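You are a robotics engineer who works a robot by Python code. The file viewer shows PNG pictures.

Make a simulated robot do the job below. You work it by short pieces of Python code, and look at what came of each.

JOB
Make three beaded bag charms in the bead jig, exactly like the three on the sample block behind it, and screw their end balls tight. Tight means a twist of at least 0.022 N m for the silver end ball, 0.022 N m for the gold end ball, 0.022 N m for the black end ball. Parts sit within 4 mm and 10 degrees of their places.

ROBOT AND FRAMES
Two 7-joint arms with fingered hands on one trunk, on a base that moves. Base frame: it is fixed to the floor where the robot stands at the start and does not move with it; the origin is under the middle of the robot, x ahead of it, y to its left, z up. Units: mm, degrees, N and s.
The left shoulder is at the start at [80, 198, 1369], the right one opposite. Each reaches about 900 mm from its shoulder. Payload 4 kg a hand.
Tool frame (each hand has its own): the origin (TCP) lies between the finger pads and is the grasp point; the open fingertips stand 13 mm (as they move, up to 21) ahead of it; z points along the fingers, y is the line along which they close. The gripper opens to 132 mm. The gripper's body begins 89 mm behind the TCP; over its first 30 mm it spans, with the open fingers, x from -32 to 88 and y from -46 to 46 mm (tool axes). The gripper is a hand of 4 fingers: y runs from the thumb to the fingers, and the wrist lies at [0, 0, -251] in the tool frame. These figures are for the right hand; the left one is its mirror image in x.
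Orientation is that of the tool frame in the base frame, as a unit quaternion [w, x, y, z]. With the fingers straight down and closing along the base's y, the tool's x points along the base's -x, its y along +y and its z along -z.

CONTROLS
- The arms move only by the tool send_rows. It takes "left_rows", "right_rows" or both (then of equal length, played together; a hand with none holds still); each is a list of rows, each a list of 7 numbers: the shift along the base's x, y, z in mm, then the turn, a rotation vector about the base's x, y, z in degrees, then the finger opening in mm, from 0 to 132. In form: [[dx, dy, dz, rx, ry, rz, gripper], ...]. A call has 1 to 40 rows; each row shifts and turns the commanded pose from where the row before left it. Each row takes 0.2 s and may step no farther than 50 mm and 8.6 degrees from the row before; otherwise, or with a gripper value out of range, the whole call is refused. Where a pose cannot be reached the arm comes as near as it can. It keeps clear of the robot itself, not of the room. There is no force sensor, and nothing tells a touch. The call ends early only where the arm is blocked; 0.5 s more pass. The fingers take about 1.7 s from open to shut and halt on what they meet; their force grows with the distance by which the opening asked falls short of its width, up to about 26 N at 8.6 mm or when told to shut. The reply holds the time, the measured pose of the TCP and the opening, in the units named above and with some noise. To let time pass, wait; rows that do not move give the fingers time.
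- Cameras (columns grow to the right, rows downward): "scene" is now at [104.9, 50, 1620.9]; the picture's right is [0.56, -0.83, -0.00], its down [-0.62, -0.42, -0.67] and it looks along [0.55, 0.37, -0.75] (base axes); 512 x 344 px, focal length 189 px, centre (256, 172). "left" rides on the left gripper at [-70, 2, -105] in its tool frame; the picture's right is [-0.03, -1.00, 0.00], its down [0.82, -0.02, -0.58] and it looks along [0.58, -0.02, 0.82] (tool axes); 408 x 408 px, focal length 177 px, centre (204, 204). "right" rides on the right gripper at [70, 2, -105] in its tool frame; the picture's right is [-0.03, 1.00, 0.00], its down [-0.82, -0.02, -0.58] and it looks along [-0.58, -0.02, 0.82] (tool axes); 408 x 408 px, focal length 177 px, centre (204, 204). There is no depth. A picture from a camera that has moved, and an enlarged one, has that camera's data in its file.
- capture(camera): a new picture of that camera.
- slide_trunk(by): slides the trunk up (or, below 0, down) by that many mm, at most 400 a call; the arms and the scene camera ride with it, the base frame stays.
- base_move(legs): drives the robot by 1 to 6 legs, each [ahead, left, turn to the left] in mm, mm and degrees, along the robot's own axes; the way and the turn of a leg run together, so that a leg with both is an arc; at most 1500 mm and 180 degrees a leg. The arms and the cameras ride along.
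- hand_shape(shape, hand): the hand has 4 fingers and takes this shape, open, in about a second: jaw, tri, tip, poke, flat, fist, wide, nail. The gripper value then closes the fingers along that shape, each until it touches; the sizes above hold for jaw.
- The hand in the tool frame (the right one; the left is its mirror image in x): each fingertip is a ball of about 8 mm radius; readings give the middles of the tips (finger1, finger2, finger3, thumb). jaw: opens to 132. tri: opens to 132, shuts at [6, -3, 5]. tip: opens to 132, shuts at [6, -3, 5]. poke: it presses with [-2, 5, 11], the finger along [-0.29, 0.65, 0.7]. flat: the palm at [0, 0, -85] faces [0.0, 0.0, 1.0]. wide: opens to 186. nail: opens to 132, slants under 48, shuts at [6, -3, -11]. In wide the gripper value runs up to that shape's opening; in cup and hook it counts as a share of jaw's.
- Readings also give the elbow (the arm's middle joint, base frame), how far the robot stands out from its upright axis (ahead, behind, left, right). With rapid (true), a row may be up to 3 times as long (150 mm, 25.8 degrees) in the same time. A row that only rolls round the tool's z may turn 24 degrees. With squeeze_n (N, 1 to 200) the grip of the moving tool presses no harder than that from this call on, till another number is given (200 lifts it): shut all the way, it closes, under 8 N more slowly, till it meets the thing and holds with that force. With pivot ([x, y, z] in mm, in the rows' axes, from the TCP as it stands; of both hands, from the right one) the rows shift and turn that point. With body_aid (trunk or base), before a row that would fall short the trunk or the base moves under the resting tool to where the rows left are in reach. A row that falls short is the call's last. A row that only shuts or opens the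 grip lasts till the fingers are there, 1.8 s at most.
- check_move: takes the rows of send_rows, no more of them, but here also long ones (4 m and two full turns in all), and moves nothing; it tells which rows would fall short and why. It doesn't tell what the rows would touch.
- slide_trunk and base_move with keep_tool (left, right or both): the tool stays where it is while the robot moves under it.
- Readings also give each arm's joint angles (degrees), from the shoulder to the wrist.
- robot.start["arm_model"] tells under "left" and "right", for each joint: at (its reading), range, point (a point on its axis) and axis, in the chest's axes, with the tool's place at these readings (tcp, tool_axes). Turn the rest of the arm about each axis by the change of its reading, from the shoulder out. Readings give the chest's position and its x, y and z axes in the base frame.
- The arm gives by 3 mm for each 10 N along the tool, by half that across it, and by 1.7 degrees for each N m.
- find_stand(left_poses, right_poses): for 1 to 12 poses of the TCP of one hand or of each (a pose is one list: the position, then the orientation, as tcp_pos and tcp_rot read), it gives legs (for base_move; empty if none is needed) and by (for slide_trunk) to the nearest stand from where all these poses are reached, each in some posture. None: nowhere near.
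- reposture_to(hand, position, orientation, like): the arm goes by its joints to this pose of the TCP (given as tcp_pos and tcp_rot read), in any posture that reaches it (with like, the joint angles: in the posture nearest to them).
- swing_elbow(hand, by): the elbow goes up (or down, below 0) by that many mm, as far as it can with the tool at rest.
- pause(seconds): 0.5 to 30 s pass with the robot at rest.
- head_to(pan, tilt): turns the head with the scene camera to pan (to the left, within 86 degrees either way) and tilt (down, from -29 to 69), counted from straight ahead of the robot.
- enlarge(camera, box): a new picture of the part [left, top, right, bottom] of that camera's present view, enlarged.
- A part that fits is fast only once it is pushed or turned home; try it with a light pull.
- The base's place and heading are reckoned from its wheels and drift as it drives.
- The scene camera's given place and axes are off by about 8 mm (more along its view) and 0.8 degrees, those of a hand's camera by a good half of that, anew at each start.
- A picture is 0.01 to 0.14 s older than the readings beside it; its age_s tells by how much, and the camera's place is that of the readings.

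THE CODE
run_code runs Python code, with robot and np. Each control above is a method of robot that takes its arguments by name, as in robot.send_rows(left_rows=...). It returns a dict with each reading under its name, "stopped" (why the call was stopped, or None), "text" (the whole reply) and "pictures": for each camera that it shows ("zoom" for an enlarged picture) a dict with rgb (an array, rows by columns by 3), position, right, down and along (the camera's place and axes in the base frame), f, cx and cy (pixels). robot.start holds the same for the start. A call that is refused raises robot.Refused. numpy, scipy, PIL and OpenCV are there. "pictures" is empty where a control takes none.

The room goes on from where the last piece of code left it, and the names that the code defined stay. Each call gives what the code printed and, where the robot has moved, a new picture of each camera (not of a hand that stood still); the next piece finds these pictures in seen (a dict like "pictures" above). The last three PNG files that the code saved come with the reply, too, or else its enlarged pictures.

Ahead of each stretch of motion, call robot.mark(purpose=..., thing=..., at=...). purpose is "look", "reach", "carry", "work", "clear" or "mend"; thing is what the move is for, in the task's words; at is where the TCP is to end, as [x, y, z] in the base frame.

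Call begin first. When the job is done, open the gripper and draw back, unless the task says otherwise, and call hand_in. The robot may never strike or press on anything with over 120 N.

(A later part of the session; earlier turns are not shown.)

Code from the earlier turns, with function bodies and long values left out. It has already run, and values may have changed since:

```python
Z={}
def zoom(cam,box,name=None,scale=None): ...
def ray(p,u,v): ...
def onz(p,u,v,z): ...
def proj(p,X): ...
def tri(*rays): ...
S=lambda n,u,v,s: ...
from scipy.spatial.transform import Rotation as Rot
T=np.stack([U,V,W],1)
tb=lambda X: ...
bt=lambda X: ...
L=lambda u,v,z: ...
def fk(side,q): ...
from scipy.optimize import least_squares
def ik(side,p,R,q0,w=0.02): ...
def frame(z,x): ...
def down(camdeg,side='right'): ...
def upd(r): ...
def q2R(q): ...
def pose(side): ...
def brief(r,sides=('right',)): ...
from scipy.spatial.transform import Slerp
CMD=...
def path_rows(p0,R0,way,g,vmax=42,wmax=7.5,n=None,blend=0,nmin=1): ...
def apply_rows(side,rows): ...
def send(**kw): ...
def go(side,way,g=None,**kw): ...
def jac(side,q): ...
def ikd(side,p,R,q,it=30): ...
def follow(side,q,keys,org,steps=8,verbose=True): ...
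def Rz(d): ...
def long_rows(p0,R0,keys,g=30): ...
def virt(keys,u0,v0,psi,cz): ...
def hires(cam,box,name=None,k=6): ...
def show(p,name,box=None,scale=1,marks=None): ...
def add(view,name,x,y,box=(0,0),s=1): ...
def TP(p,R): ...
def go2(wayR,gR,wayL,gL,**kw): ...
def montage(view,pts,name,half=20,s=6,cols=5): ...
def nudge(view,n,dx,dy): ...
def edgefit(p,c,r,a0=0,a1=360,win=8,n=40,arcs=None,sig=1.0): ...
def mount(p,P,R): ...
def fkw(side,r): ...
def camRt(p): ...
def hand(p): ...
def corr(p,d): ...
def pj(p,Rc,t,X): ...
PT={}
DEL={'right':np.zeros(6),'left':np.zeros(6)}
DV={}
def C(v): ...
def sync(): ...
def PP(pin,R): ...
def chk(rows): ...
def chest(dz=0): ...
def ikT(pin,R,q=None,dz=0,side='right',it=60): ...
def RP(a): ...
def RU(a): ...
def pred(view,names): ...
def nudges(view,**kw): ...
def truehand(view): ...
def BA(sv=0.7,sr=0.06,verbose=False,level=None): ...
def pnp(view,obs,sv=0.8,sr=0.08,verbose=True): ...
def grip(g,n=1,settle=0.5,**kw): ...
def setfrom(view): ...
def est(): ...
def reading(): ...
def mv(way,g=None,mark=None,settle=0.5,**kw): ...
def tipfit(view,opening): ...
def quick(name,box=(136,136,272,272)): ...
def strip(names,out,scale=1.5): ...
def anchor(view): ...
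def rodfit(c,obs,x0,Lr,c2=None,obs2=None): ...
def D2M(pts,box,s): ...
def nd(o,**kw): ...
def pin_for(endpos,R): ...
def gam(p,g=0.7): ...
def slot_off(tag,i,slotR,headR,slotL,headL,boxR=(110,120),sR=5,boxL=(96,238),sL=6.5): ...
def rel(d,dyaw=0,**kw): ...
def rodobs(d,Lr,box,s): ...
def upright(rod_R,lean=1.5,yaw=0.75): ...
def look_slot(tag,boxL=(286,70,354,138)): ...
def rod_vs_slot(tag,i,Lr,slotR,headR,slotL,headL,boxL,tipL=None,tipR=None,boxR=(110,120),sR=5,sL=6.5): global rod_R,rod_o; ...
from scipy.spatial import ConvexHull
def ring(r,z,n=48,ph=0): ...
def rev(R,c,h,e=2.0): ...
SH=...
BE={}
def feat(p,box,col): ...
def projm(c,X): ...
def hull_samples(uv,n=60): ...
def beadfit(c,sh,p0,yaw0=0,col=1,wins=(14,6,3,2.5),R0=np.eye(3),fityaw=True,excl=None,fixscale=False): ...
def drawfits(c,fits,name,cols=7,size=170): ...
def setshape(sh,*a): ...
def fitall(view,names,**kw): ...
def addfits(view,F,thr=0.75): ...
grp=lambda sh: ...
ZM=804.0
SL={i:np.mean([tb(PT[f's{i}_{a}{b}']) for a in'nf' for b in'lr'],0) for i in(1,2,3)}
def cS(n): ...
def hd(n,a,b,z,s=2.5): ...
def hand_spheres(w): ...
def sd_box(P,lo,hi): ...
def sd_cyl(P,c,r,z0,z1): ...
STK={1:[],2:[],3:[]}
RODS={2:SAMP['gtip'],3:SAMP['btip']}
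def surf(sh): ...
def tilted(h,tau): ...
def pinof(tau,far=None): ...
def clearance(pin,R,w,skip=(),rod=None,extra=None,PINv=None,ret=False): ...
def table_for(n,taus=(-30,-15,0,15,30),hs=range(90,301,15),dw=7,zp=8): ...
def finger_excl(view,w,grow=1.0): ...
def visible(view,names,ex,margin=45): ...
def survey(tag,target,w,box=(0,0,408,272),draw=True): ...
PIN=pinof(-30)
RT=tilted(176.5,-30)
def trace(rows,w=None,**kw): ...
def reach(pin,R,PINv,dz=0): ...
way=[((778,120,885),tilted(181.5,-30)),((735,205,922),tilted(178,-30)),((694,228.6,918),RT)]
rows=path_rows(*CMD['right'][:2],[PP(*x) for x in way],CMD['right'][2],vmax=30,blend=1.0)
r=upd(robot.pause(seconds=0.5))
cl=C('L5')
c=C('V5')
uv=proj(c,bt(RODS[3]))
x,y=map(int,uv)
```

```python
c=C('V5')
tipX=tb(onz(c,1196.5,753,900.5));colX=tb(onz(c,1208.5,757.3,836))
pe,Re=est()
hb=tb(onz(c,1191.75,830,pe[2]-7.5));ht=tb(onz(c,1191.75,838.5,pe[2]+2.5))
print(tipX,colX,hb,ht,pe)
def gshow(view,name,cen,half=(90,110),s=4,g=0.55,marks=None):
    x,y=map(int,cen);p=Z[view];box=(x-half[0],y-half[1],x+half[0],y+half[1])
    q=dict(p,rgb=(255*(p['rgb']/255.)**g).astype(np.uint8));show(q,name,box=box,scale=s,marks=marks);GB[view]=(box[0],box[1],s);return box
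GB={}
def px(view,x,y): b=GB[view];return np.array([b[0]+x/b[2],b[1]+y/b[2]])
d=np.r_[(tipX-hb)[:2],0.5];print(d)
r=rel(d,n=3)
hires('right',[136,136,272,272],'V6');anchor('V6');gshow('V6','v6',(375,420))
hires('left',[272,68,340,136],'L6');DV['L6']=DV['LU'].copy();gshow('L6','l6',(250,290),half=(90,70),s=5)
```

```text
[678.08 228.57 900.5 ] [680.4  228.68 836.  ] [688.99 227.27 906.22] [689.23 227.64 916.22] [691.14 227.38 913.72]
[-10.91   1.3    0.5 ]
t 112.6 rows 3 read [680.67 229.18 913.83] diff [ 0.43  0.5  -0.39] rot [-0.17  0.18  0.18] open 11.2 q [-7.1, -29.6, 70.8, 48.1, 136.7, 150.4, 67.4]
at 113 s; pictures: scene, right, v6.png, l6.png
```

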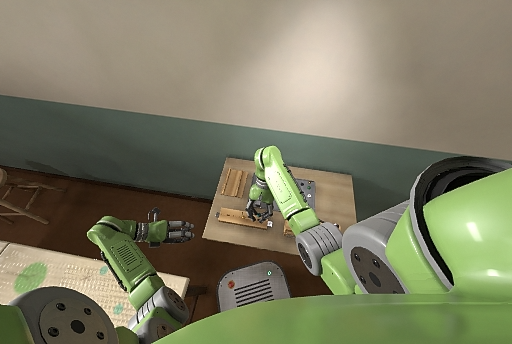

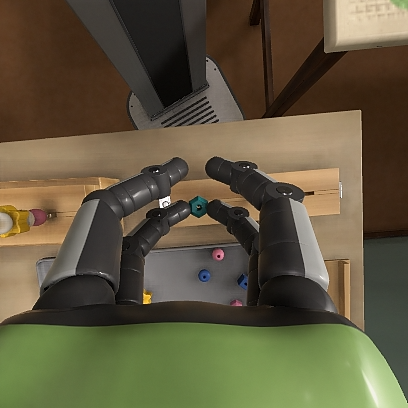

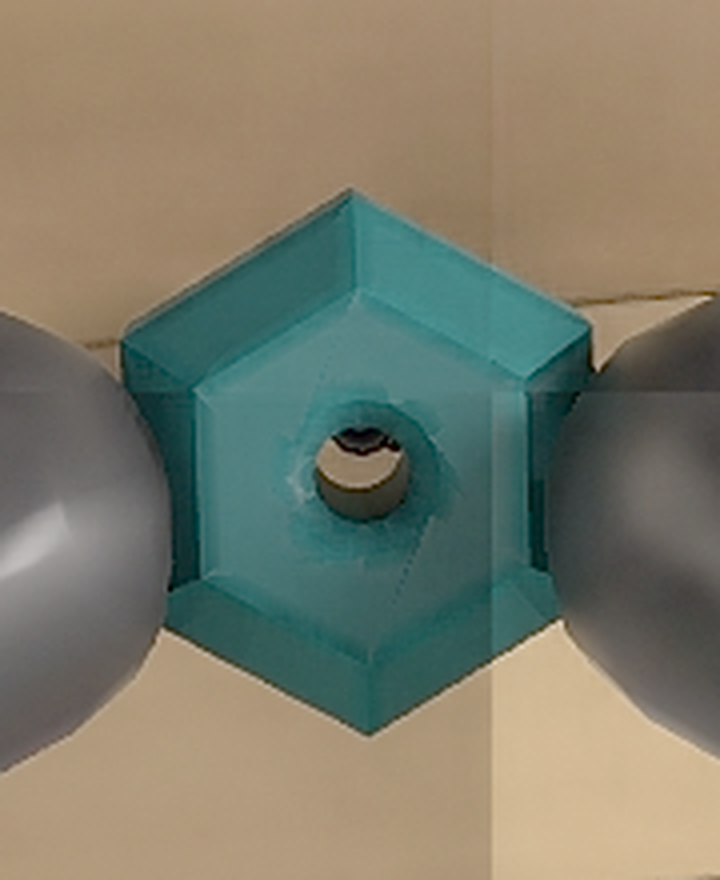

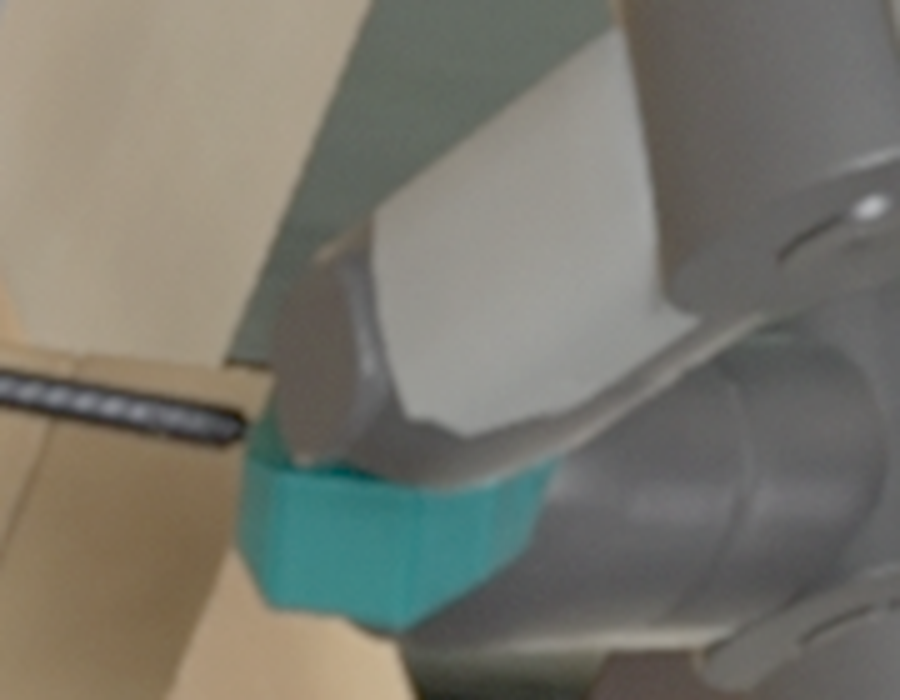

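```python
pe,Re=est()
r=mv([(pe+[0.1,0,-14],Re),(pe+[1.6,0,-63],Re)],vmax=12)
hires('right',[136,136,272,272],'V7');anchor('V7');gshow('V7','v7',(375,420))
hires('left',[204,68,340,136],'L7');DV['L7']=DV['LU'].copy();gshow('L7','l7',(480,260),half=(200,110),s=2.5)
```

```text
t 114.9 rows 7 read [682.83 228.39 851.73] diff [ 1.   -0.29  0.51] rot [-0.17  0.18  0.18] open 11.5 q [-6.8, -21.2, 54.7, 49.3, 145.9, 137.4, 75.0]
at 115 s; pictures: scene, right, v7.png, l7.png
```

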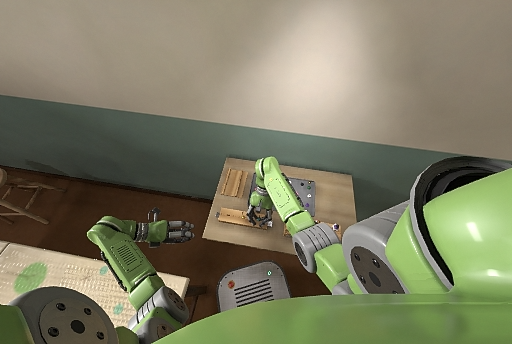

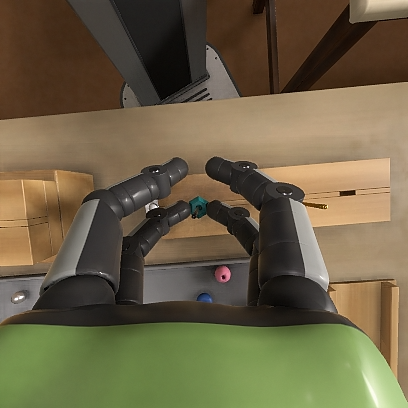

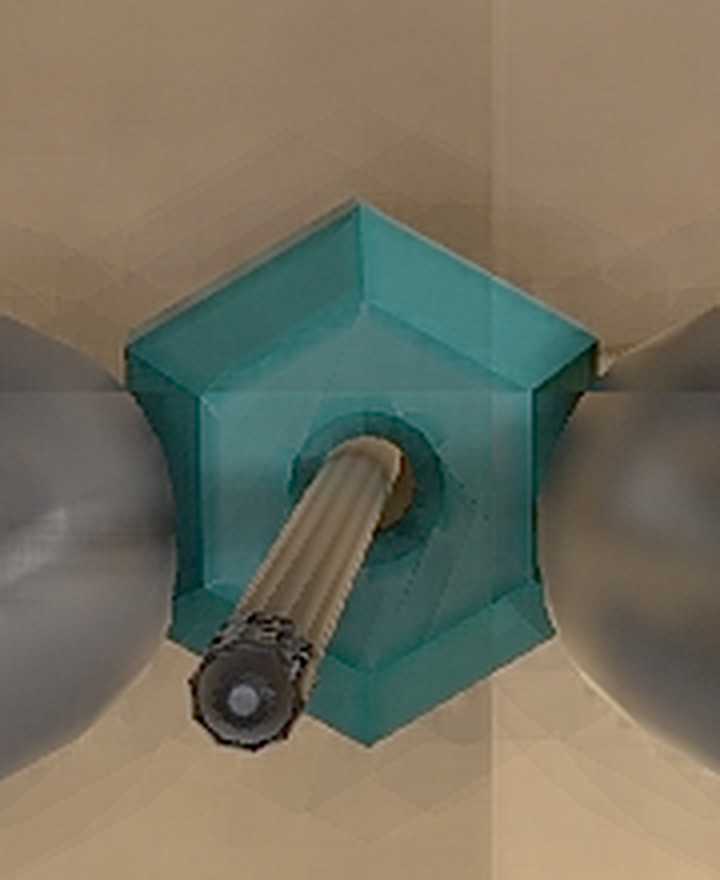

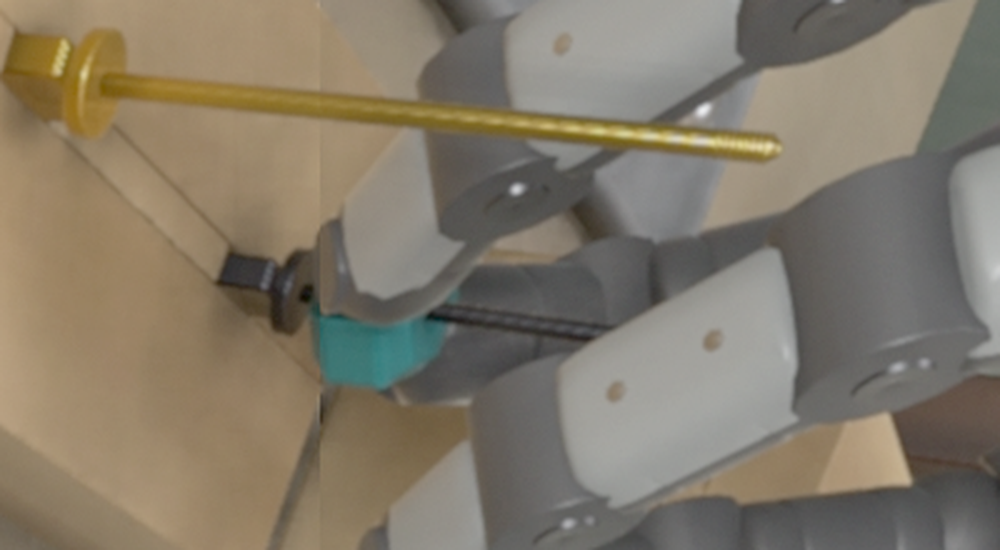

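```python
for n in ['yellow','red','wstar','purple']:
    table_for(n,taus=(-30,-20,-12,0,12,20,30),hs=range(90,271,10))
print({k:(v['w'],v['pts'][:,2].max()) for k,v in SH.items()})
```

```text
yellow [871.69 254.94] 0
    -30  130:2 140:0 220:0
    -20  140:1 150:4 160:5 170:2 200:1 210:3 220:1
    -12  150:1 160:2 210:1 220:1
    0  120:2 180:1 190:4
    0 far 160:1
    12  120:3 180:3 190:6 200:1
    20  110:0 120:3 130:5 140:4 150:1 160:0 170:2 180:6 190:6 200:4 210:1
    30  110:1 120:4 130:7 140:8 150:6 160:6 170:7 180:9 190:7 200:4 210:1
red [884.98 150.07] 2
    -30  90:13 100:12 110:12 120:13 130:0 230:0 240:10 250:7 260:5 270:5
    -20  90:12 100:10 110:9 120:9 130:12 140:15 150:11 160:6 170:3 180:2 190:2 200:2 210:4 220:7 230:10 240:6 250:2
    -12  90:8 100:6 110:5 120:5 130:8 140:12 150:11 160:10 170:9 180:6 190:3 200:2 210:3 220:6 230:8 240:3
    0  110:1 120:0 170:0 180:3 190:1 220:0 230:1 240:1 250:5 260:7 270:6
    0 far 90:6 100:2 110:2 120:1 130:2 140:7 150:6 160:5 170:7 180:7 190:4 200:3 210:3 220:5 230:5
    12  110:3 120:2 170:4 180:9 190:5 200:3 210:2 220:3 230:6 240:5 250:7 260:12 270:8
    20  100:2 110:7 120:6 130:1 160:3 170:7 180:10 190:6 200:3 210:1 220:2 230:4 240:8 250:11 260:14 270:12
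    30  90:5 100:8 110:12 120:11 130:7 140:5 150:5 160:7 170:10 180:11 190:7 200:3 210:1 220:0 230:2 240:6 250:10 260:14 270:13
wstar [895.34 211.69] 14
    -30  90:2 100:3 110:4 120:5 240:5 250:4 260:4 270:4
    -20  100:3 110:2 120:4 130:7 140:2 210:1 220:2 230:4 240:6 250:5 260:5 270:4
    -12  120:1 130:3 170:1 180:6 190:8 200:3 240:3 250:6 260:5 270:4
    0  90:4 100:1
    0 far 130:0 180:2 190:6 250:4 260:5 270:4
    12  90:4 100:3 110:4 120:3 130:3 140:3 150:4 160:3 170:3 180:3 190:3 200:2 210:2 240:3
    20  90:4 100:3 110:3 120:5 130:8 140:8 150:5 160:5 170:6 180:7 190:3 200:2 210:3 220:3 230:3 240:7 250:3
    30  90:4 100:2 110:2 120:3 130:6 140:6 150:4 160:4 170:6 180:4 190:1 200:0 210:3 220:6 230:9 240:8 250:5 260:3 270:2
purple [800.46  15.37] 360
    -30  110:1 120:5 130:7 140:6 150:4 160:4 170:3 180:3 190:4 200:5 210:7 220:6 230:2
    -20  110:1 120:5 130:4 140:3 150:4 160:4 170:4 180:4 190:4 200:3 210:3 220:6 230:2
    -12  110:1 120:5 130:1 150:1 160:4 170:4 180:4 190:1 210:1 220:3 230:2
    0  170:0 180:2 230:2
    0 far 110:1 120:3
    12  110:0 120:4 130:1 150:1 220:4 230:1
    20  120:4
    30  120:2
{'round': (16.6, np.float64(7.4)), 'rond': (17.6, np.float64(4.65)), 'ball': (12.5, np.float64(6.225)), 'cube': (14, np.float64(7.0)), 'hex': (16.5, np.float64(6.25)), 'star': (22, np.float64(3.9))}
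at 115 s; pictures: none, as the robot has not moved
```

```python
def plan(way,g=None,**kw):
    kw.setdefault('blend',0.8);kw.setdefault('vmax',36)
    return path_rows(*CMD['right'][:2],[PP(*x) for x in way],CMD['right'][2] if g is None else g,**kw)
def go(rows,purpose=None,thing=None,at=None,settle=0.5,**kw):
    if not chk(rows): raise RuntimeError('not in reach')
    if purpose: robot.mark(purpose=purpose,thing=thing,at=[float(x) for x in at])
    r=send(right_rows=rows,**kw)
    if 'short' in r['text'] or 'blocked' in r['text']: print(r['text'])
    if settle: r=upd(robot.pause(seconds=settle))
    P,R=pose('right');print('t',r['clock'],'rows',len(rows),'read',tb(P+R@PIN),'est',est()[0],'open',r['right_opening'],'q',r['right_joint angles']);return r
def release(thing,g=24):
    robot.mark(purpose='clear',thing=thing,at=[float(x) for x in CMD['right'][0]])
    r=send(right_rows=[[0,0,0,0,0,0,g]]);print('released',r['clock'],r['right_opening'])
pe,Re=sync()
RB=tilted(155,-20);pre=np.r_[BE['yellow']['p'][:2],836]
way=[(pe+[50,-3,14],Re),((820,250,862),tilted(160,-22)),(pre,RB)]
rows=plan(way,24)
print(len(rows),trace(rows,rod=3),chk(rows))
```

```text
8 [(7, 'rod2'), (8, 'rod2'), (14, 'rod2'), (22, 'rod2'), (30, 'rod2'), (41, 'rod2'), (47, 'jig'), (52, 'jig'), (56, 'rim'), (53, 'rim'), (48, 'rim'), (43, 'rim'), (38, 'rim'), (18, 'yellow'), (16, 'yellow'), (15, 'yellow')] True
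at 115 s; pictures: scene
```

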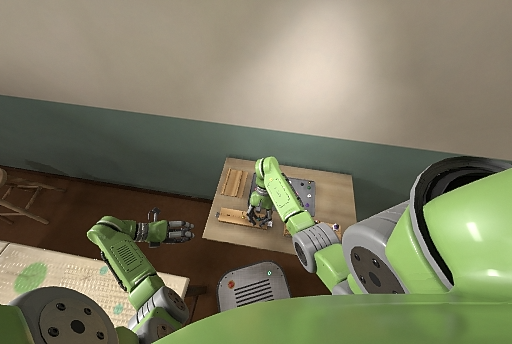

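```python
release('teal hex bead',24)
STK[3].append('teal1')
r=go(rows,'reach','yellow bead',PP(np.r_[pre[:2],812],RB)[0])
X,f=survey('V','yellow',24,box=(0,68,408,340))
def lview(tag='L',box=(204,68,340,136),cen=(480,260),half=(230,130),s=2):
    hires('left',list(box),tag);DV[tag]=DV['LU'].copy();gshow(tag,tag.lower(),cen,half=half,s=s)
lview()
```

```text
released 116.0 23.9
t 118.6 rows 8 read [871.64 255.98 837.27] est [871.69 254.94 836.  ] open 23.9 q [1.6, 17.3, 26.3, 36.0, 157.4, 114.0, 100.2]
pnp V [ 0.8  -0.58  0.36 -0.01 -0.26 -0.03] rms 1.29 max 3.1
used ['teal2', 'orange', 'wstar', 'yellow', 'pinkH', 'blueC', 'blueD', 'pinkR', 'black'] | pinch [871.7  255.96 836.83] | bead [871.95 254.82 811.4 ] map diff [ 0.26 -0.13  0.  ] yaw 0.0 scale 1.010 inl 0.92
at 119 s; pictures: scene, right, fits.png, l.png
```

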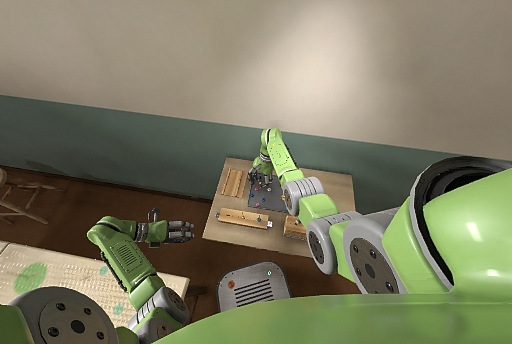

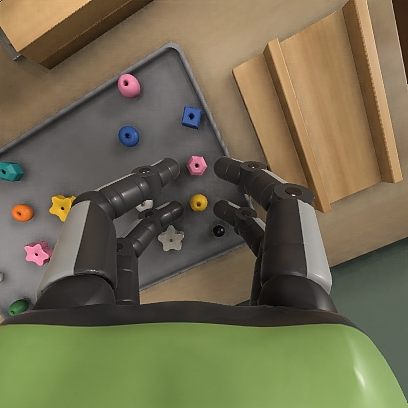

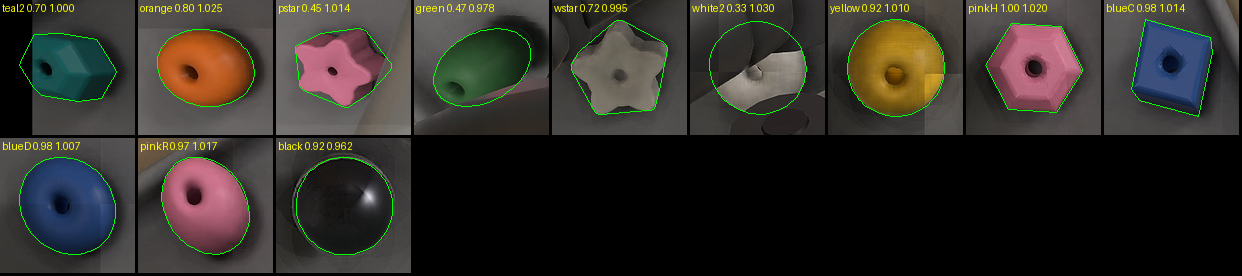

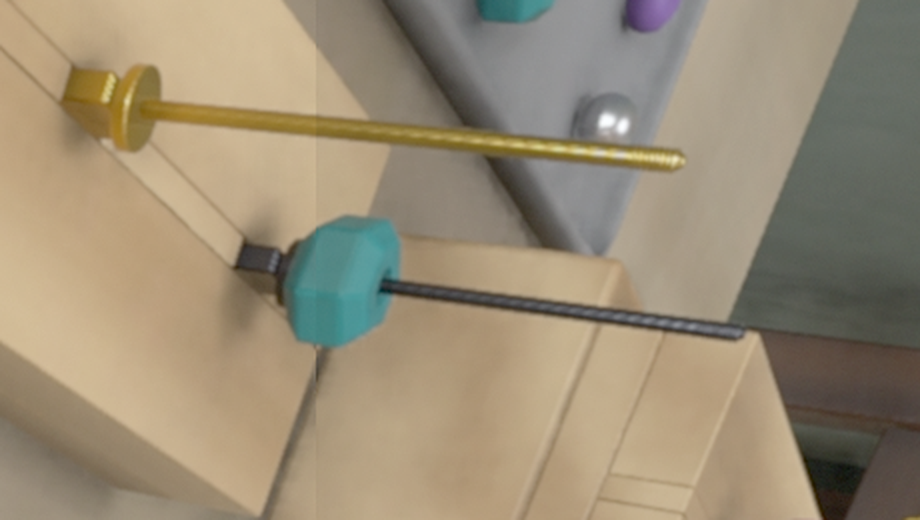

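```python
r=go(plan([(np.r_[X[:2],811.8],RB)],n=3))
X,f=survey('V','yellow',24,box=(0,68,408,340));gshow('V','v',proj(C('V'),bt(X)),half=(200,150),s=2)
```

```text
t 120.1 rows 3 read [872.31 255.73 813.22] est [871.95 254.82 811.8 ] open 24.3 q [1.6, 20.0, 21.3, 34.4, 160.7, 107.6, 102.3]
pnp V [ 1.19 -0.07 -0.63 -0.05 -0.21 -0.05] rms 1.59 max 3.5
used ['pstar', 'ystar', 'wstar', 'yellow', 'pinkH', 'blueC', 'blueD', 'black'] | pinch [870.95 255.11 814.37] | bead [872.09 254.81 811.4 ] map diff [ 0.4  -0.14  0.  ] yaw 0.0 scale 1.006 inl 0.87
at 122 s; pictures: scene, right, fits.png, v.png
```

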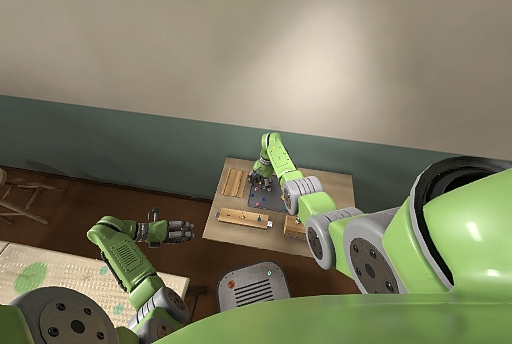

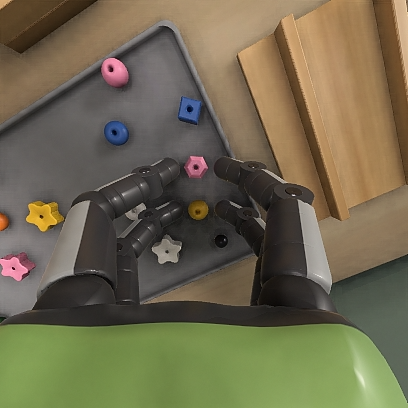

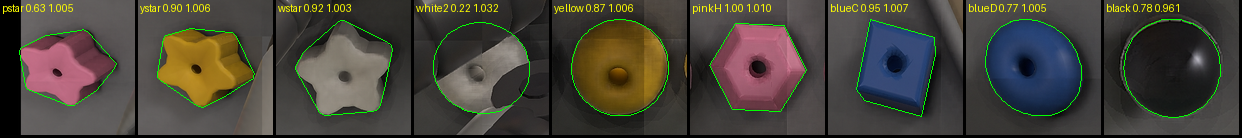

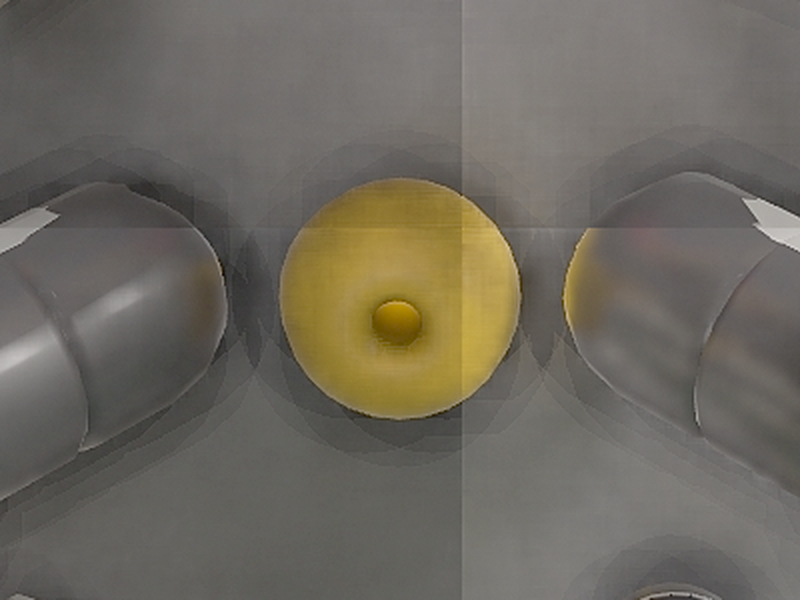

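```python
pe,Re=est();d=T@np.r_[(X-pe)[:2]*0.8,1.8]
r=send(right_rows=[[*map(float,d),0,0,0,24],[0,0,0,0,0,0,24],[0,0,0,0,0,0,11.5]],squeeze_n=3);CMD['right'][0]=CMD['right'][0]-[0,0,1.8]
print(r['clock'],r['right_opening'],r['right_fingertips'])
hires('right',[136,136,272,272],'V3');anchor('V3');gshow('V3','v3',(375,440),half=(200,150),s=2)
```

```text
125.3 14.3 [[17.8, 10.1, 3.4], [-17.7, 15.4, 4.7], [-18.5, -14.3, 5.5], [18.3, -12.8, 4.2]]
at 126 s; pictures: scene, right, v3.png
```

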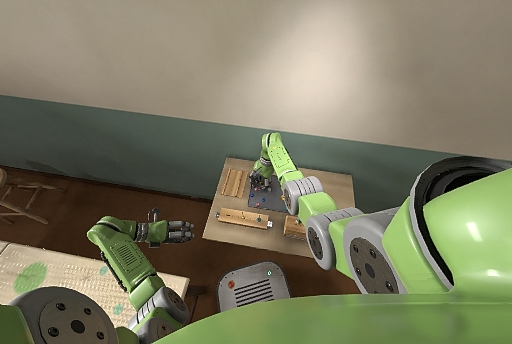

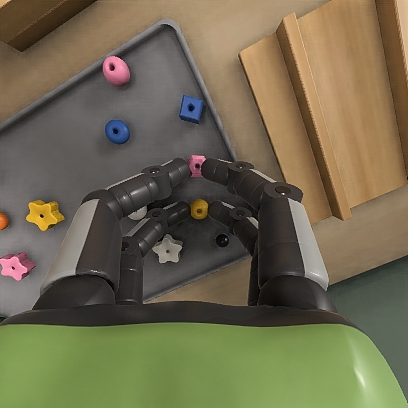

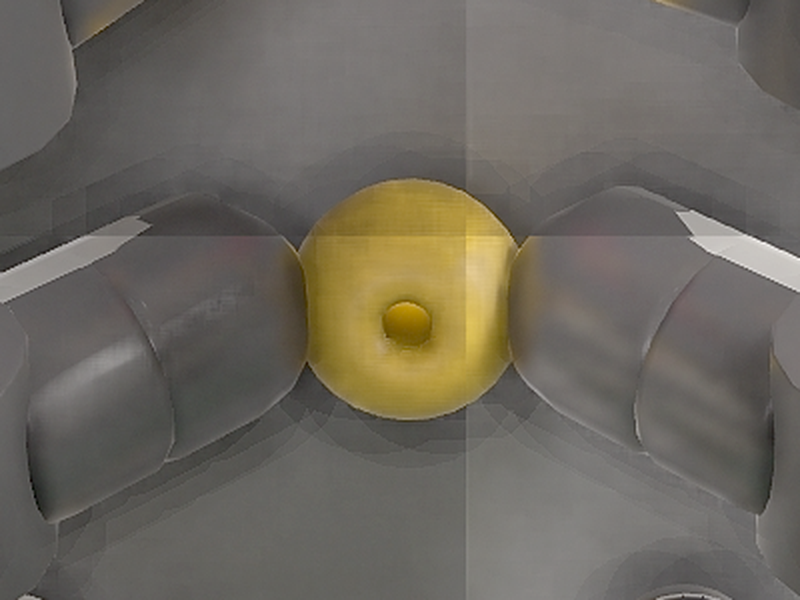

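```python
pe,Re=est();BE['yellow']['on']=False
RT=tilted(175,-20)
r=go(plan([(pe+[-3,0,28],Re)],n=4),'carry','yellow bead',PP((680,228.6,865),RT)[0])
hires('right',[136,136,272,272],'V3');anchor('V3');gshow('V3','v3',(375,440),half=(200,150),s=2);brief(r)
```

```text
t 129.3 rows 4 read [868.74 252.99 841.66] est [868.86 254.87 842.37] open 14.2 q [1.7, 14.5, 28.1, 38.6, 156.8, 115.6, 99.5]
t 129.3 stopped None chest [243.8, 291.7, 1432.8]
right [689.6, 568.0, 852.5] [-0.173, 0.021, 0.985, 0.008] open 14.2 q [1.7, 14.5, 28.1, 38.6, 156.8, 115.6, 99.5]
   tips [[17.8, 10.1, 3.4], [-17.7, 15.4, 4.7], [-18.5, -14.3, 5.5], [18.3, -12.8, 4.2]]
at 129 s; pictures: scene, right, v3.png
```

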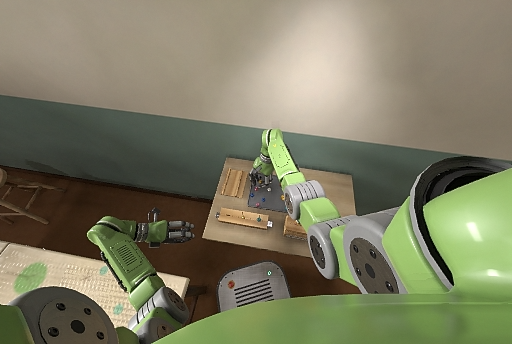

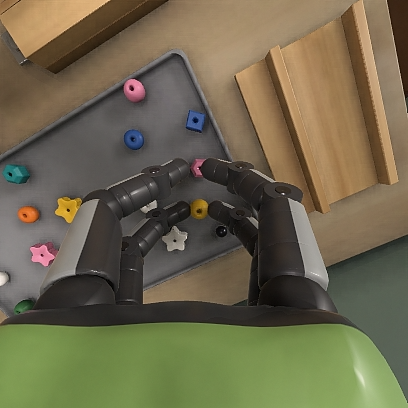

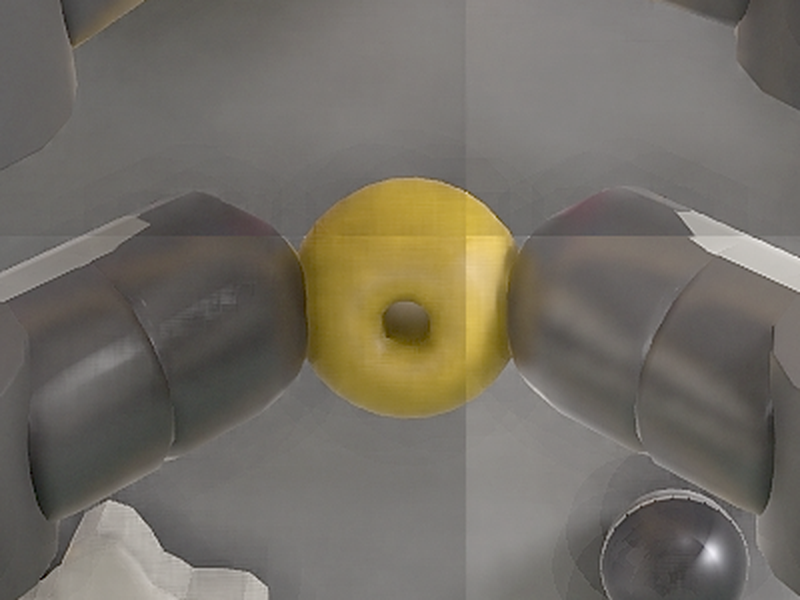

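```python
RODS[3]=np.array([678.3,228.6,900.5])
def hvec(R): x=R[:,0].copy();x[2]=0;return x/np.linalg.norm(x)
def rodview(i,n,w=12,tag='V',back=None):
    names=[k for k,b in BE.items() if b['on']]
    hires('right',[0,68,408,340],tag);DV[tag]=np.zeros(6);ex=finger_excl(tag,w);names=visible(tag,names,ex)
    for it,wins in enumerate(((16,8,4,2.5),(6,3,2))):
        F=fitall(tag,names,wins=wins,excl=ex,fixscale=(it==0));c=C(tag)
        good={k:f for k,f in F.items() if f['inl']>(0.5 if it==0 else 0.62) and abs(f['scale']-1)<0.06}
        if good: pnp(tag,{'c_'+k:proj(c,bt(f['p'])) for k,f in good.items()},sv=1.0,sr=0.08,verbose=it==1)
    pe,Re=setfrom(tag);c=C(tag);print('used',list(good),'pinch',pe)
    a=proj(c,bt(pe-[0,0,2.8]));b=proj(c,bt(RODS[i]))
    gshow(tag,'v',(a+b)/2,half=(100,120),s=4,marks={'tip':b,'bead':a})
    hires('left',[272,68,340,136] if i>1 else [272,0,340,136],'L');DV['L']=DV['LU'].copy();cl=C('L')
    a=proj(cl,bt(pe-[0,0,2.8]));b=proj(cl,bt(RODS[i]));gshow('L','l',(a+b)/2,half=(90,70),s=5,marks={'tip':b,'bead':a})
way=[((800,243,900),tilted(165,-20)),(RODS[3]-14*hvec(RT)+[0,0,16],RT)]
rows=plan(way,vmax=32);print(trace(rows,rod=3))
r=go(rows);rodview(3,'yellow')
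```

```text
[(30, 'wall'), (34, 'wall'), (44, 'wall'), (53, 'wall'), (64, 'wall'), (75, 'wall'), (81, 'rod2'), (70, 'rod2'), (58, 'rod2'), (48, 'rod2'), (40, 'rod2'), (36, 'rod2'), (35, 'rod2'), (38, 'rod2'), (38, 'rod2'), (37, 'rod2')]
t 131.8 rows 8 read [692.87 225.87 915.31] est [692.25 227.38 916.5 ] open 14.2 q [-9.7, -34.2, 65.8, 63.7, 137.6, 142.9, 76.8]
pnp V [-0.1  -0.25  0.31  0.01  0.    0.01] rms 0.47 max 0.9
used ['ystar', 'white2', 'pinkH', 'blueD', 'pinkR'] pinch [691.44 226.42 914.91]
at 132 s; pictures: scene, right, v.png, l.png
```

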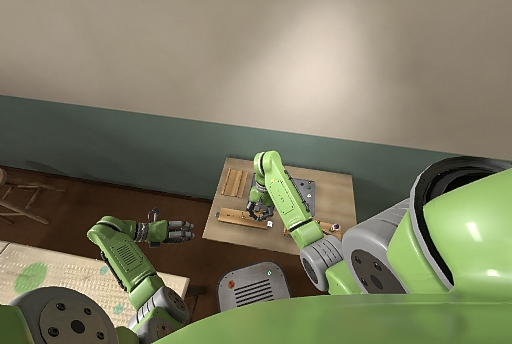

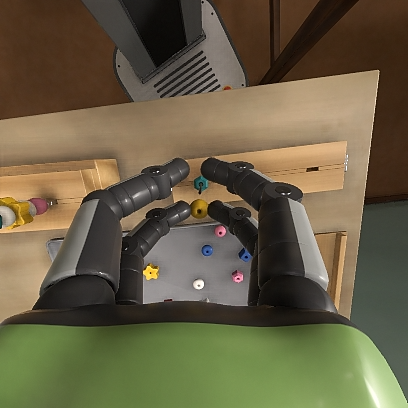

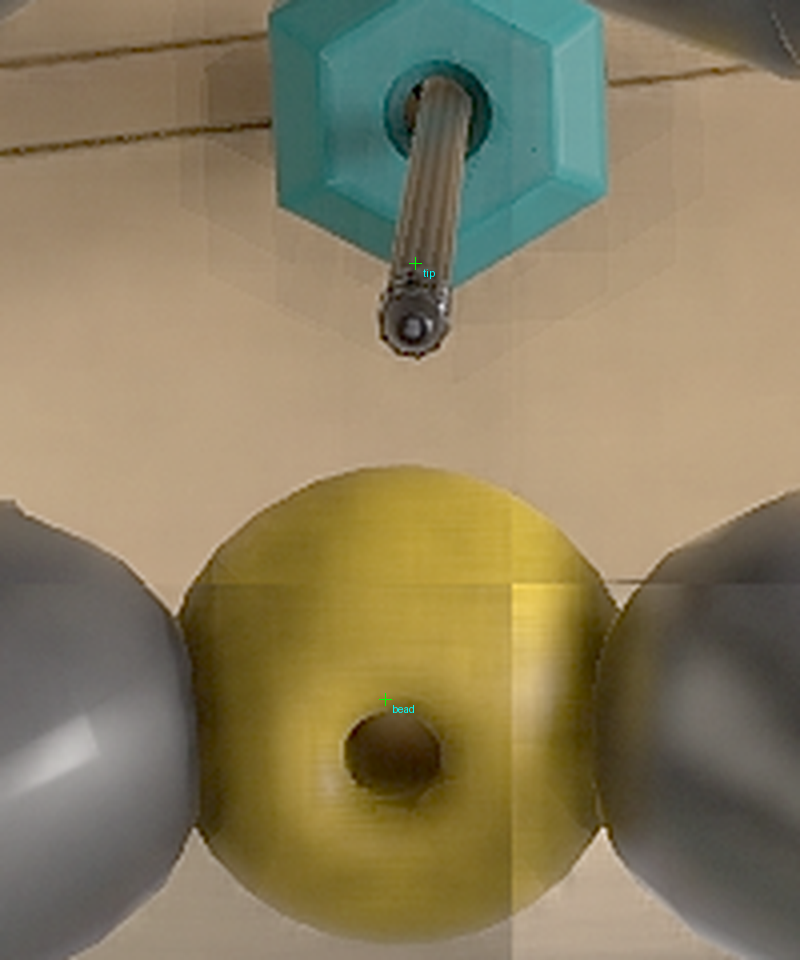

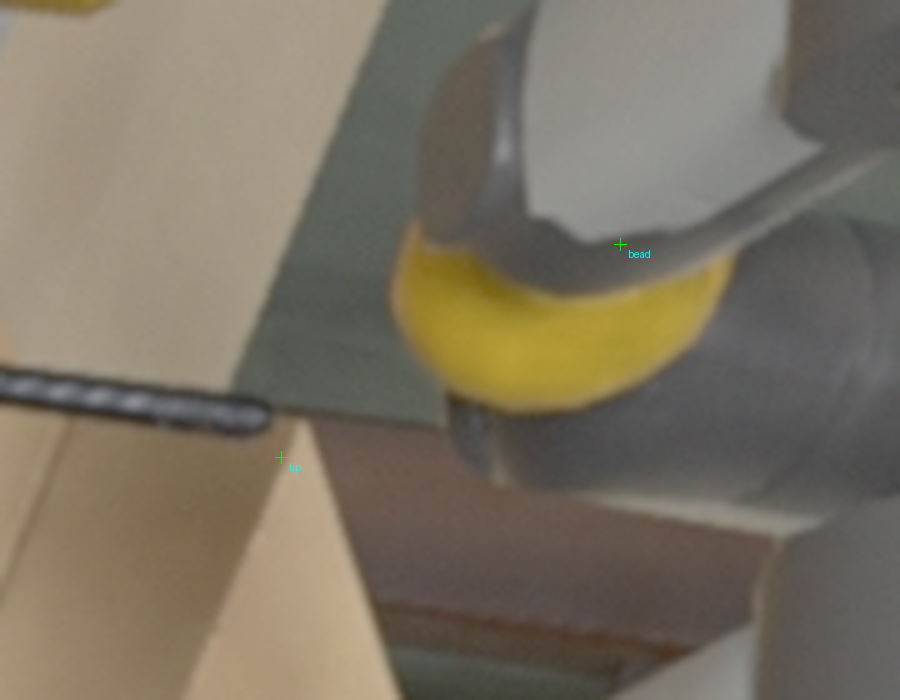

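```python
def aim(i,tip,cen,hole,dz,htop,hbot,view='V'):
    c=C(view);pe,Re=est()
    t_=tb(onz(c,*px(view,*tip),RODS[i][2]));RODS[i]=t_
    B=tb(onz(c,*px(view,*cen),pe[2]-dz));Ht=tb(onz(c,*px(view,*hole),pe[2]-dz+htop));ax=(Ht-B)/htop
    bot=B-ax*hbot;d=t_-bot
    print('tip',t_,'bead',B,'lean deg',np.degrees(ax[:2]),'bottom',bot,'shift',d);return d,B-pe,ax
d,off,ax=aim(3,(415,327),(400,703),(392,753),2.8,6.3,7.4)
c=C('V');f=beadfit(c,'round',est()[0]+off,0,1,wins=(5,3,2),excl=finger_excl('V',14));print(f['p'],f['scale'],f['inl'],f['dist'])
```

```text
tip [680.68 228.32 900.5 ] bead [691.63 226.92 912.11] lean deg [-1.24 -0.54] bottom [691.79 226.99 904.71] shift [-11.11   1.33  -4.21]
[691.69 226.92 912.13] 0.9774966950862726 0.7 149.07509845384277
at 132 s; pictures: none, as the robot has not moved
```

```python
def lreg(i,tip,view='L'):
    """shift the left view so that the rod tip falls on its pixel"""
    PT['tmp']=bt(RODS[i]);DV[view]=DV['LU'].copy();p=Z[view];d0=DV[view].copy()
    f=lambda d:np.r_[(pj(p,*corr(p,DEL['left']+d0+d),PT['tmp'][None])-px(view,*tip)).ravel()*5,d/([1]*3+[0.08]*3)]
    DV[view]=d0+least_squares(f,np.zeros(6)).x;print('left shift',DV[view]-d0)
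def lheight(sh,B,pts,yaw=0,view='L',ref='V'):
    """slide the bead along the right camera's ray till its outline in the left view meets the points"""
    cl=C(view);o=tb(C(ref)['position']);dn=(B-o)/np.linalg.norm(B-o);E=np.array([px(view,*q) for q in pts])
    def res(s):
        uv=projm(cl,B+s[0]*dn+SH[sh]['pts']@Rz(yaw).T);eq=ConvexHull(uv).equations
        return (E@eq[:,:2].T+eq[:,2]).max(1)
    s=least_squares(res,[0.],diff_step=None,x_scale=1);print('along ray',s.x,'res',s.fun);return B+s.x[0]*dn
lreg(3,(270,413))
B=lheight('round',est()[0]+off,[(392,290),(410,232),(420,355),(520,412),(640,380),(700,335),(732,265)]);print(B,est()[0]-B)
```

```text
left shift [ 1.08  0.26 -0.51 -0.    0.05  0.02]
along ray [0.67] res [3.06 0.79 1.36 1.34 1.47 2.34 0.12]
[691.82 226.88 911.47] [-0.38 -0.46  3.44]
at 132 s; pictures: none, as the robot has not moved
```

```python
def over(i,d,off,dz=0.5):
    pe,Re=est();r=go(plan([(pe+np.r_[d[:2],dz],Re)],n=3))
    check(i,off)
def check(i,off,hb=7):
    tag='V';hires('right',[0,68,408,340],tag);DV[tag]=np.zeros(6);ex=finger_excl(tag,12);names=visible(tag,[k for k,b in BE.items() if b['on']],ex)
    for it,wins in enumerate(((16,8,4,2.5),(6,3,2))):
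        F=fitall(tag,names,wins=wins,excl=ex,fixscale=(it==0));c=C(tag)
        good={k:f for k,f in F.items() if f['inl']>(0.5 if it==0 else 0.62) and abs(f['scale']-1)<0.06}
        if good: pnp(tag,{'c_'+k:proj(c,bt(f['p'])) for k,f in good.items()},sv=1.0,sr=0.08,verbose=it==1)
    pe,Re=setfrom(tag);c=C(tag);print('used',list(good),'bead - tip',pe+off-RODS[i])
    gshow(tag,'v',proj(c,bt(pe+off+[0,0,-10])),half=(100,120),s=3,marks={'tip':proj(c,bt(RODS[i])),'foot':proj(c,bt([*SL[i][:2],836]))})
    hires('left',[272,68,340,136] if i>1 else [272,0,340,136],'L');DV['L']=DV['LU'].copy();cl=C('L')
    gshow('L','l',proj(cl,bt(RODS[i]+[0,0,6])),half=(80,60),s=5)
off=B-est()[0];d=RODS[3]-(B-ax*7.4)
over(3,d,off)
```

```text
t 133.1 rows 3 read [681.73 227.48 916.31] est [680.14 227.79 915.41] open 14.2 q [-10.9, -36.0, 65.8, 65.8, 137.8, 143.1, 78.1]
pnp V [ 1.17 -0.63 -0.04  0.01  0.04  0.02] rms 0.47 max 0.9
used ['ystar', 'white2', 'pinkH', 'blueC', 'blueD', 'pinkR'] bead - tip [ 0.56 -0.22 12.91]
at 133 s; pictures: scene, right, v.png, l.png
```

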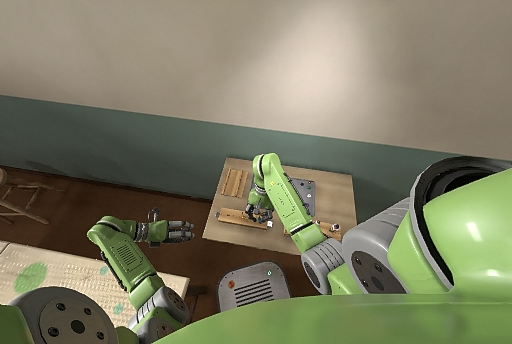

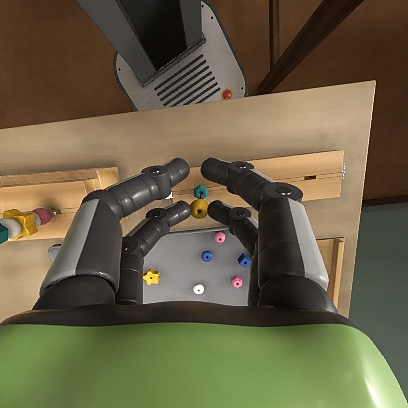

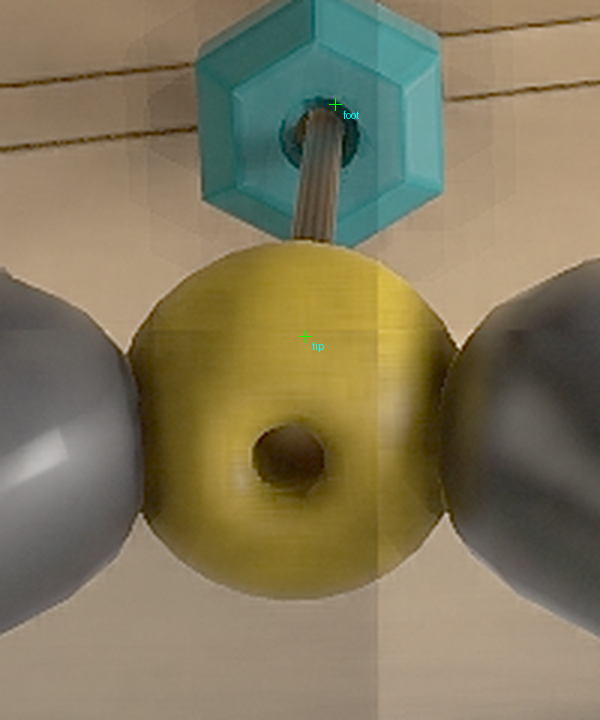

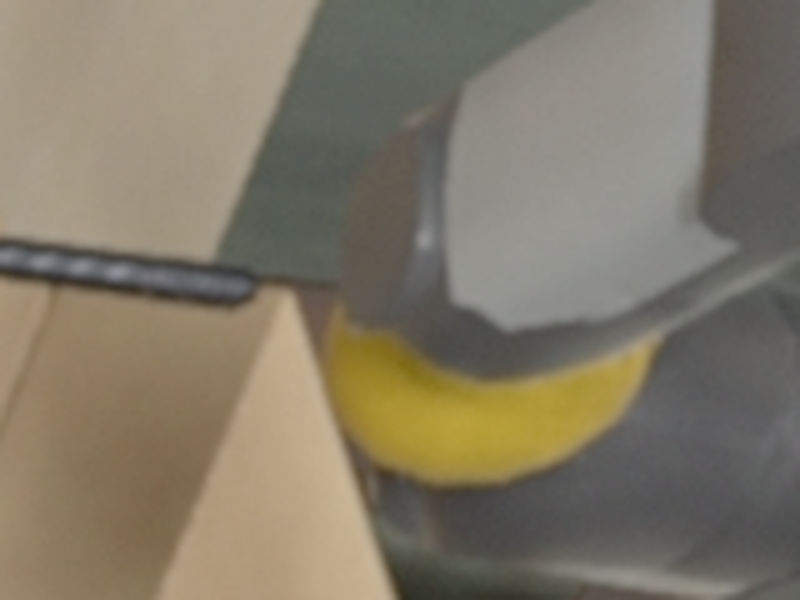

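```python
HB={'round':14.8,'rond':9.1,'hex':12.5,'cube':14,'star':8.3}
def top(i): return 836+sum(HB[BE[n]['sh']] for n in STK[i])
def thread(i,n,off,gap=3,ax=np.array([0,0,1.]),dxy=(0,0),zmin=None):
    pe,Re=est();hb=HB[BE[n]['sh']]/2;t_=RODS[i];foot=np.r_[SL[i][:2],836]+[-0.3,0,0]
    on=lambda z:np.r_[(foot+(t_-foot)*(z-836)/(t_[2]-836))[:2],z]
    z1=t_[2]+hb+1;z2=t_[2]-3;z3=top(i)+gap+hb
    if zmin: z3=max(z3,zmin)
    e=np.r_[dxy,0];pts=[np.r_[t_[:2],z1]+np.r_[ax[:2]*hb,0]+e,on(z2)+e,on(z3)+e*0.5]
    if z3>z2-2: pts.pop(1)
    rows=plan([(p-off,Re) for p in pts],vmax=11,blend=0);r=go(rows)
    hires('right',[136,136,272,272],'V7');anchor('V7');gshow('V7','v',(375,440),half=(130,130),s=2.5)
    lview(box=(204,68,340,136) if i>1 else (204,0,340,136),cen=(480,260) if i>1 else (480,500),half=(260,150) if i>1 else (300,250),s=2 if i>1 else 1.5)
thread(3,'yellow',off,ax=ax)
```

```text
t 135.5 rows 7 read [680.11 228.57 861.38] est [680.42 228.07 862.34] open 14.4 q [-11.1, -31.1, 56.6, 63.0, 146.5, 130.2, 85.6]
at 135 s; pictures: scene, right, v.png, l.png
```

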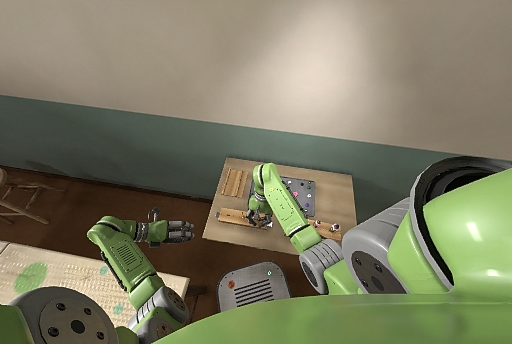

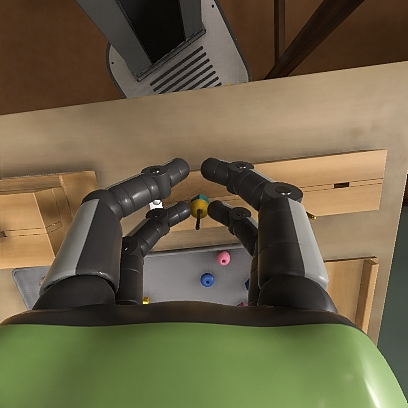

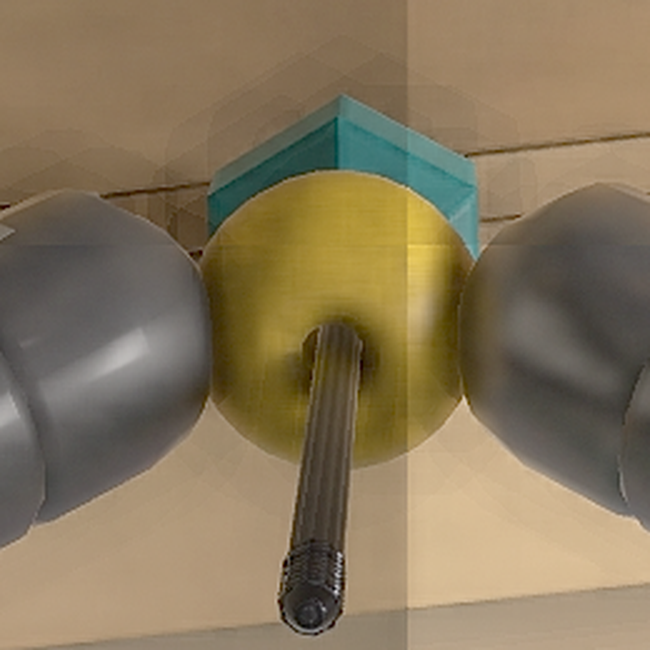

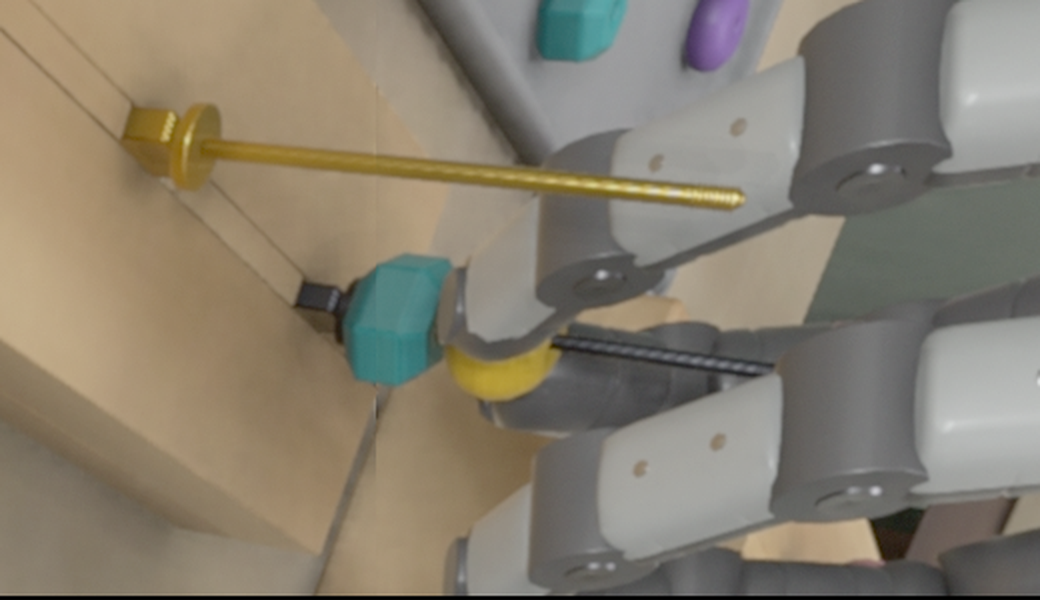

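```python
def best(n,hs,taus,w,zp=10):
    for tau in taus:
        print(tau,[(h,)+(lambda c:(round(c[0],1),c[1]))(clearance(np.r_[BE[n]['p'][:2],ZM+zp],tilted(h,tau),w,skip=(n,),PINv=pinof(tau))) for h in hs])
best('red',[181.8],[-25,-20,-17,-14,-10],22)
def leave_to(i,n,h,tau,w,via=None,zpre=838):
    global RB
    pe,Re=est();RB=tilted(h,tau);pre=np.r_[BE[n]['p'][:2],zpre]
    a=pe-48*hvec(Re)+[0,0,14];way=[(a,Re)]
    if via is None:
        m=a*0.3+pre*0.7;m[2]=max(m[2],zpre+24);way.append((m,Slerp([0,1],Rot.from_matrix([Re,RB]))(0.8).as_matrix()))
    else: way+=via
    way.append((pre,RB));rows=plan(way,w);print(len(rows),trace(rows,rod=i),chk(rows));return rows
sync();rows=leave_to(3,'red',181.8,-17,22)
```

```text
-25 [(181.8, np.float64(-18.2), 'wall')]
-20 [(181.8, np.float64(2.2), 'wall')]
-17 [(181.8, np.float64(5.2), 'whiteR')]
-14 [(181.8, np.float64(5.7), 'whiteR')]
-10 [(181.8, np.float64(6.3), 'whiteR')]
8 [(14, 'rod2'), (14, 'rod2'), (18, 'rod2'), (26, 'rod2'), (39, 'rod2'), (48, 'jig'), (46, 'block'), (47, 'block'), (53, 'block'), (64, 'block'), (61, 'wall'), (47, 'wall'), (35, 'wall'), (24, 'wall'), (17, 'red'), (15, 'wall')] True
at 135 s; pictures: scene
```

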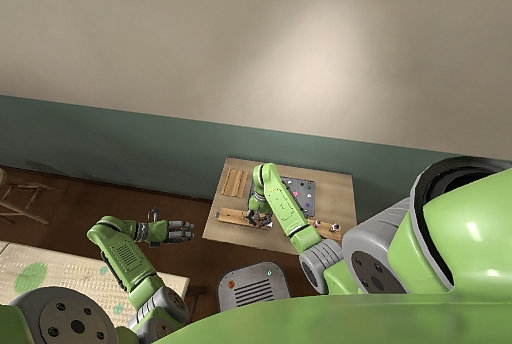

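```python
LABEL=dict(teal1='teal hex bead',teal2='teal hex bead',yellow='yellow bead',red='red cube bead',wstar='white star bead',purple='purple bead',blueC='blue cube bead',orange='orange bead',blackR='black bead',pstar='pink star bead',whiteR='white round bead',pinkR='pink round bead',white1='white flat bead',white2='white flat bead',ystar='yellow star bead',black='black end ball',gold='gold end ball',silver='silver end ball')
def drop_and_go(i,n,rows,nxt,g):
    global X,f
    release(LABEL[n],g);STK[i].append(n)
    r=go(rows,'reach',LABEL[nxt],PP(np.r_[BE[nxt]['p'][:2],814],RB)[0])
    X,f=survey('V',nxt,rows[-1][6],box=(0,68,408,340));lview()
drop_and_go(3,'yellow',rows,'red',22)
```

```text
released 136.4 21.2
t 139.0 rows 8 read [885.84 151.83 836.25] est [884.98 150.07 838.  ] open 21.8 q [10.0, 9.7, 37.0, 33.0, 143.9, 118.8, 63.0]
pnp V [ 0.03 -0.71  0.47  0.06  0.05  0.04] rms 1.33 max 4.7
used ['orange', 'purple', 'white1', 'pstar', 'ystar', 'green', 'red', 'pinkH', 'blueC', 'blueD'] | pinch [885.57 152.41 836.66] | bead [885.05 150.07 811.  ] map diff [0.07 0.   0.  ] yaw 2.3 scale 0.995 inl 0.93
at 139 s; pictures: scene, right, fits.png, l.png
```

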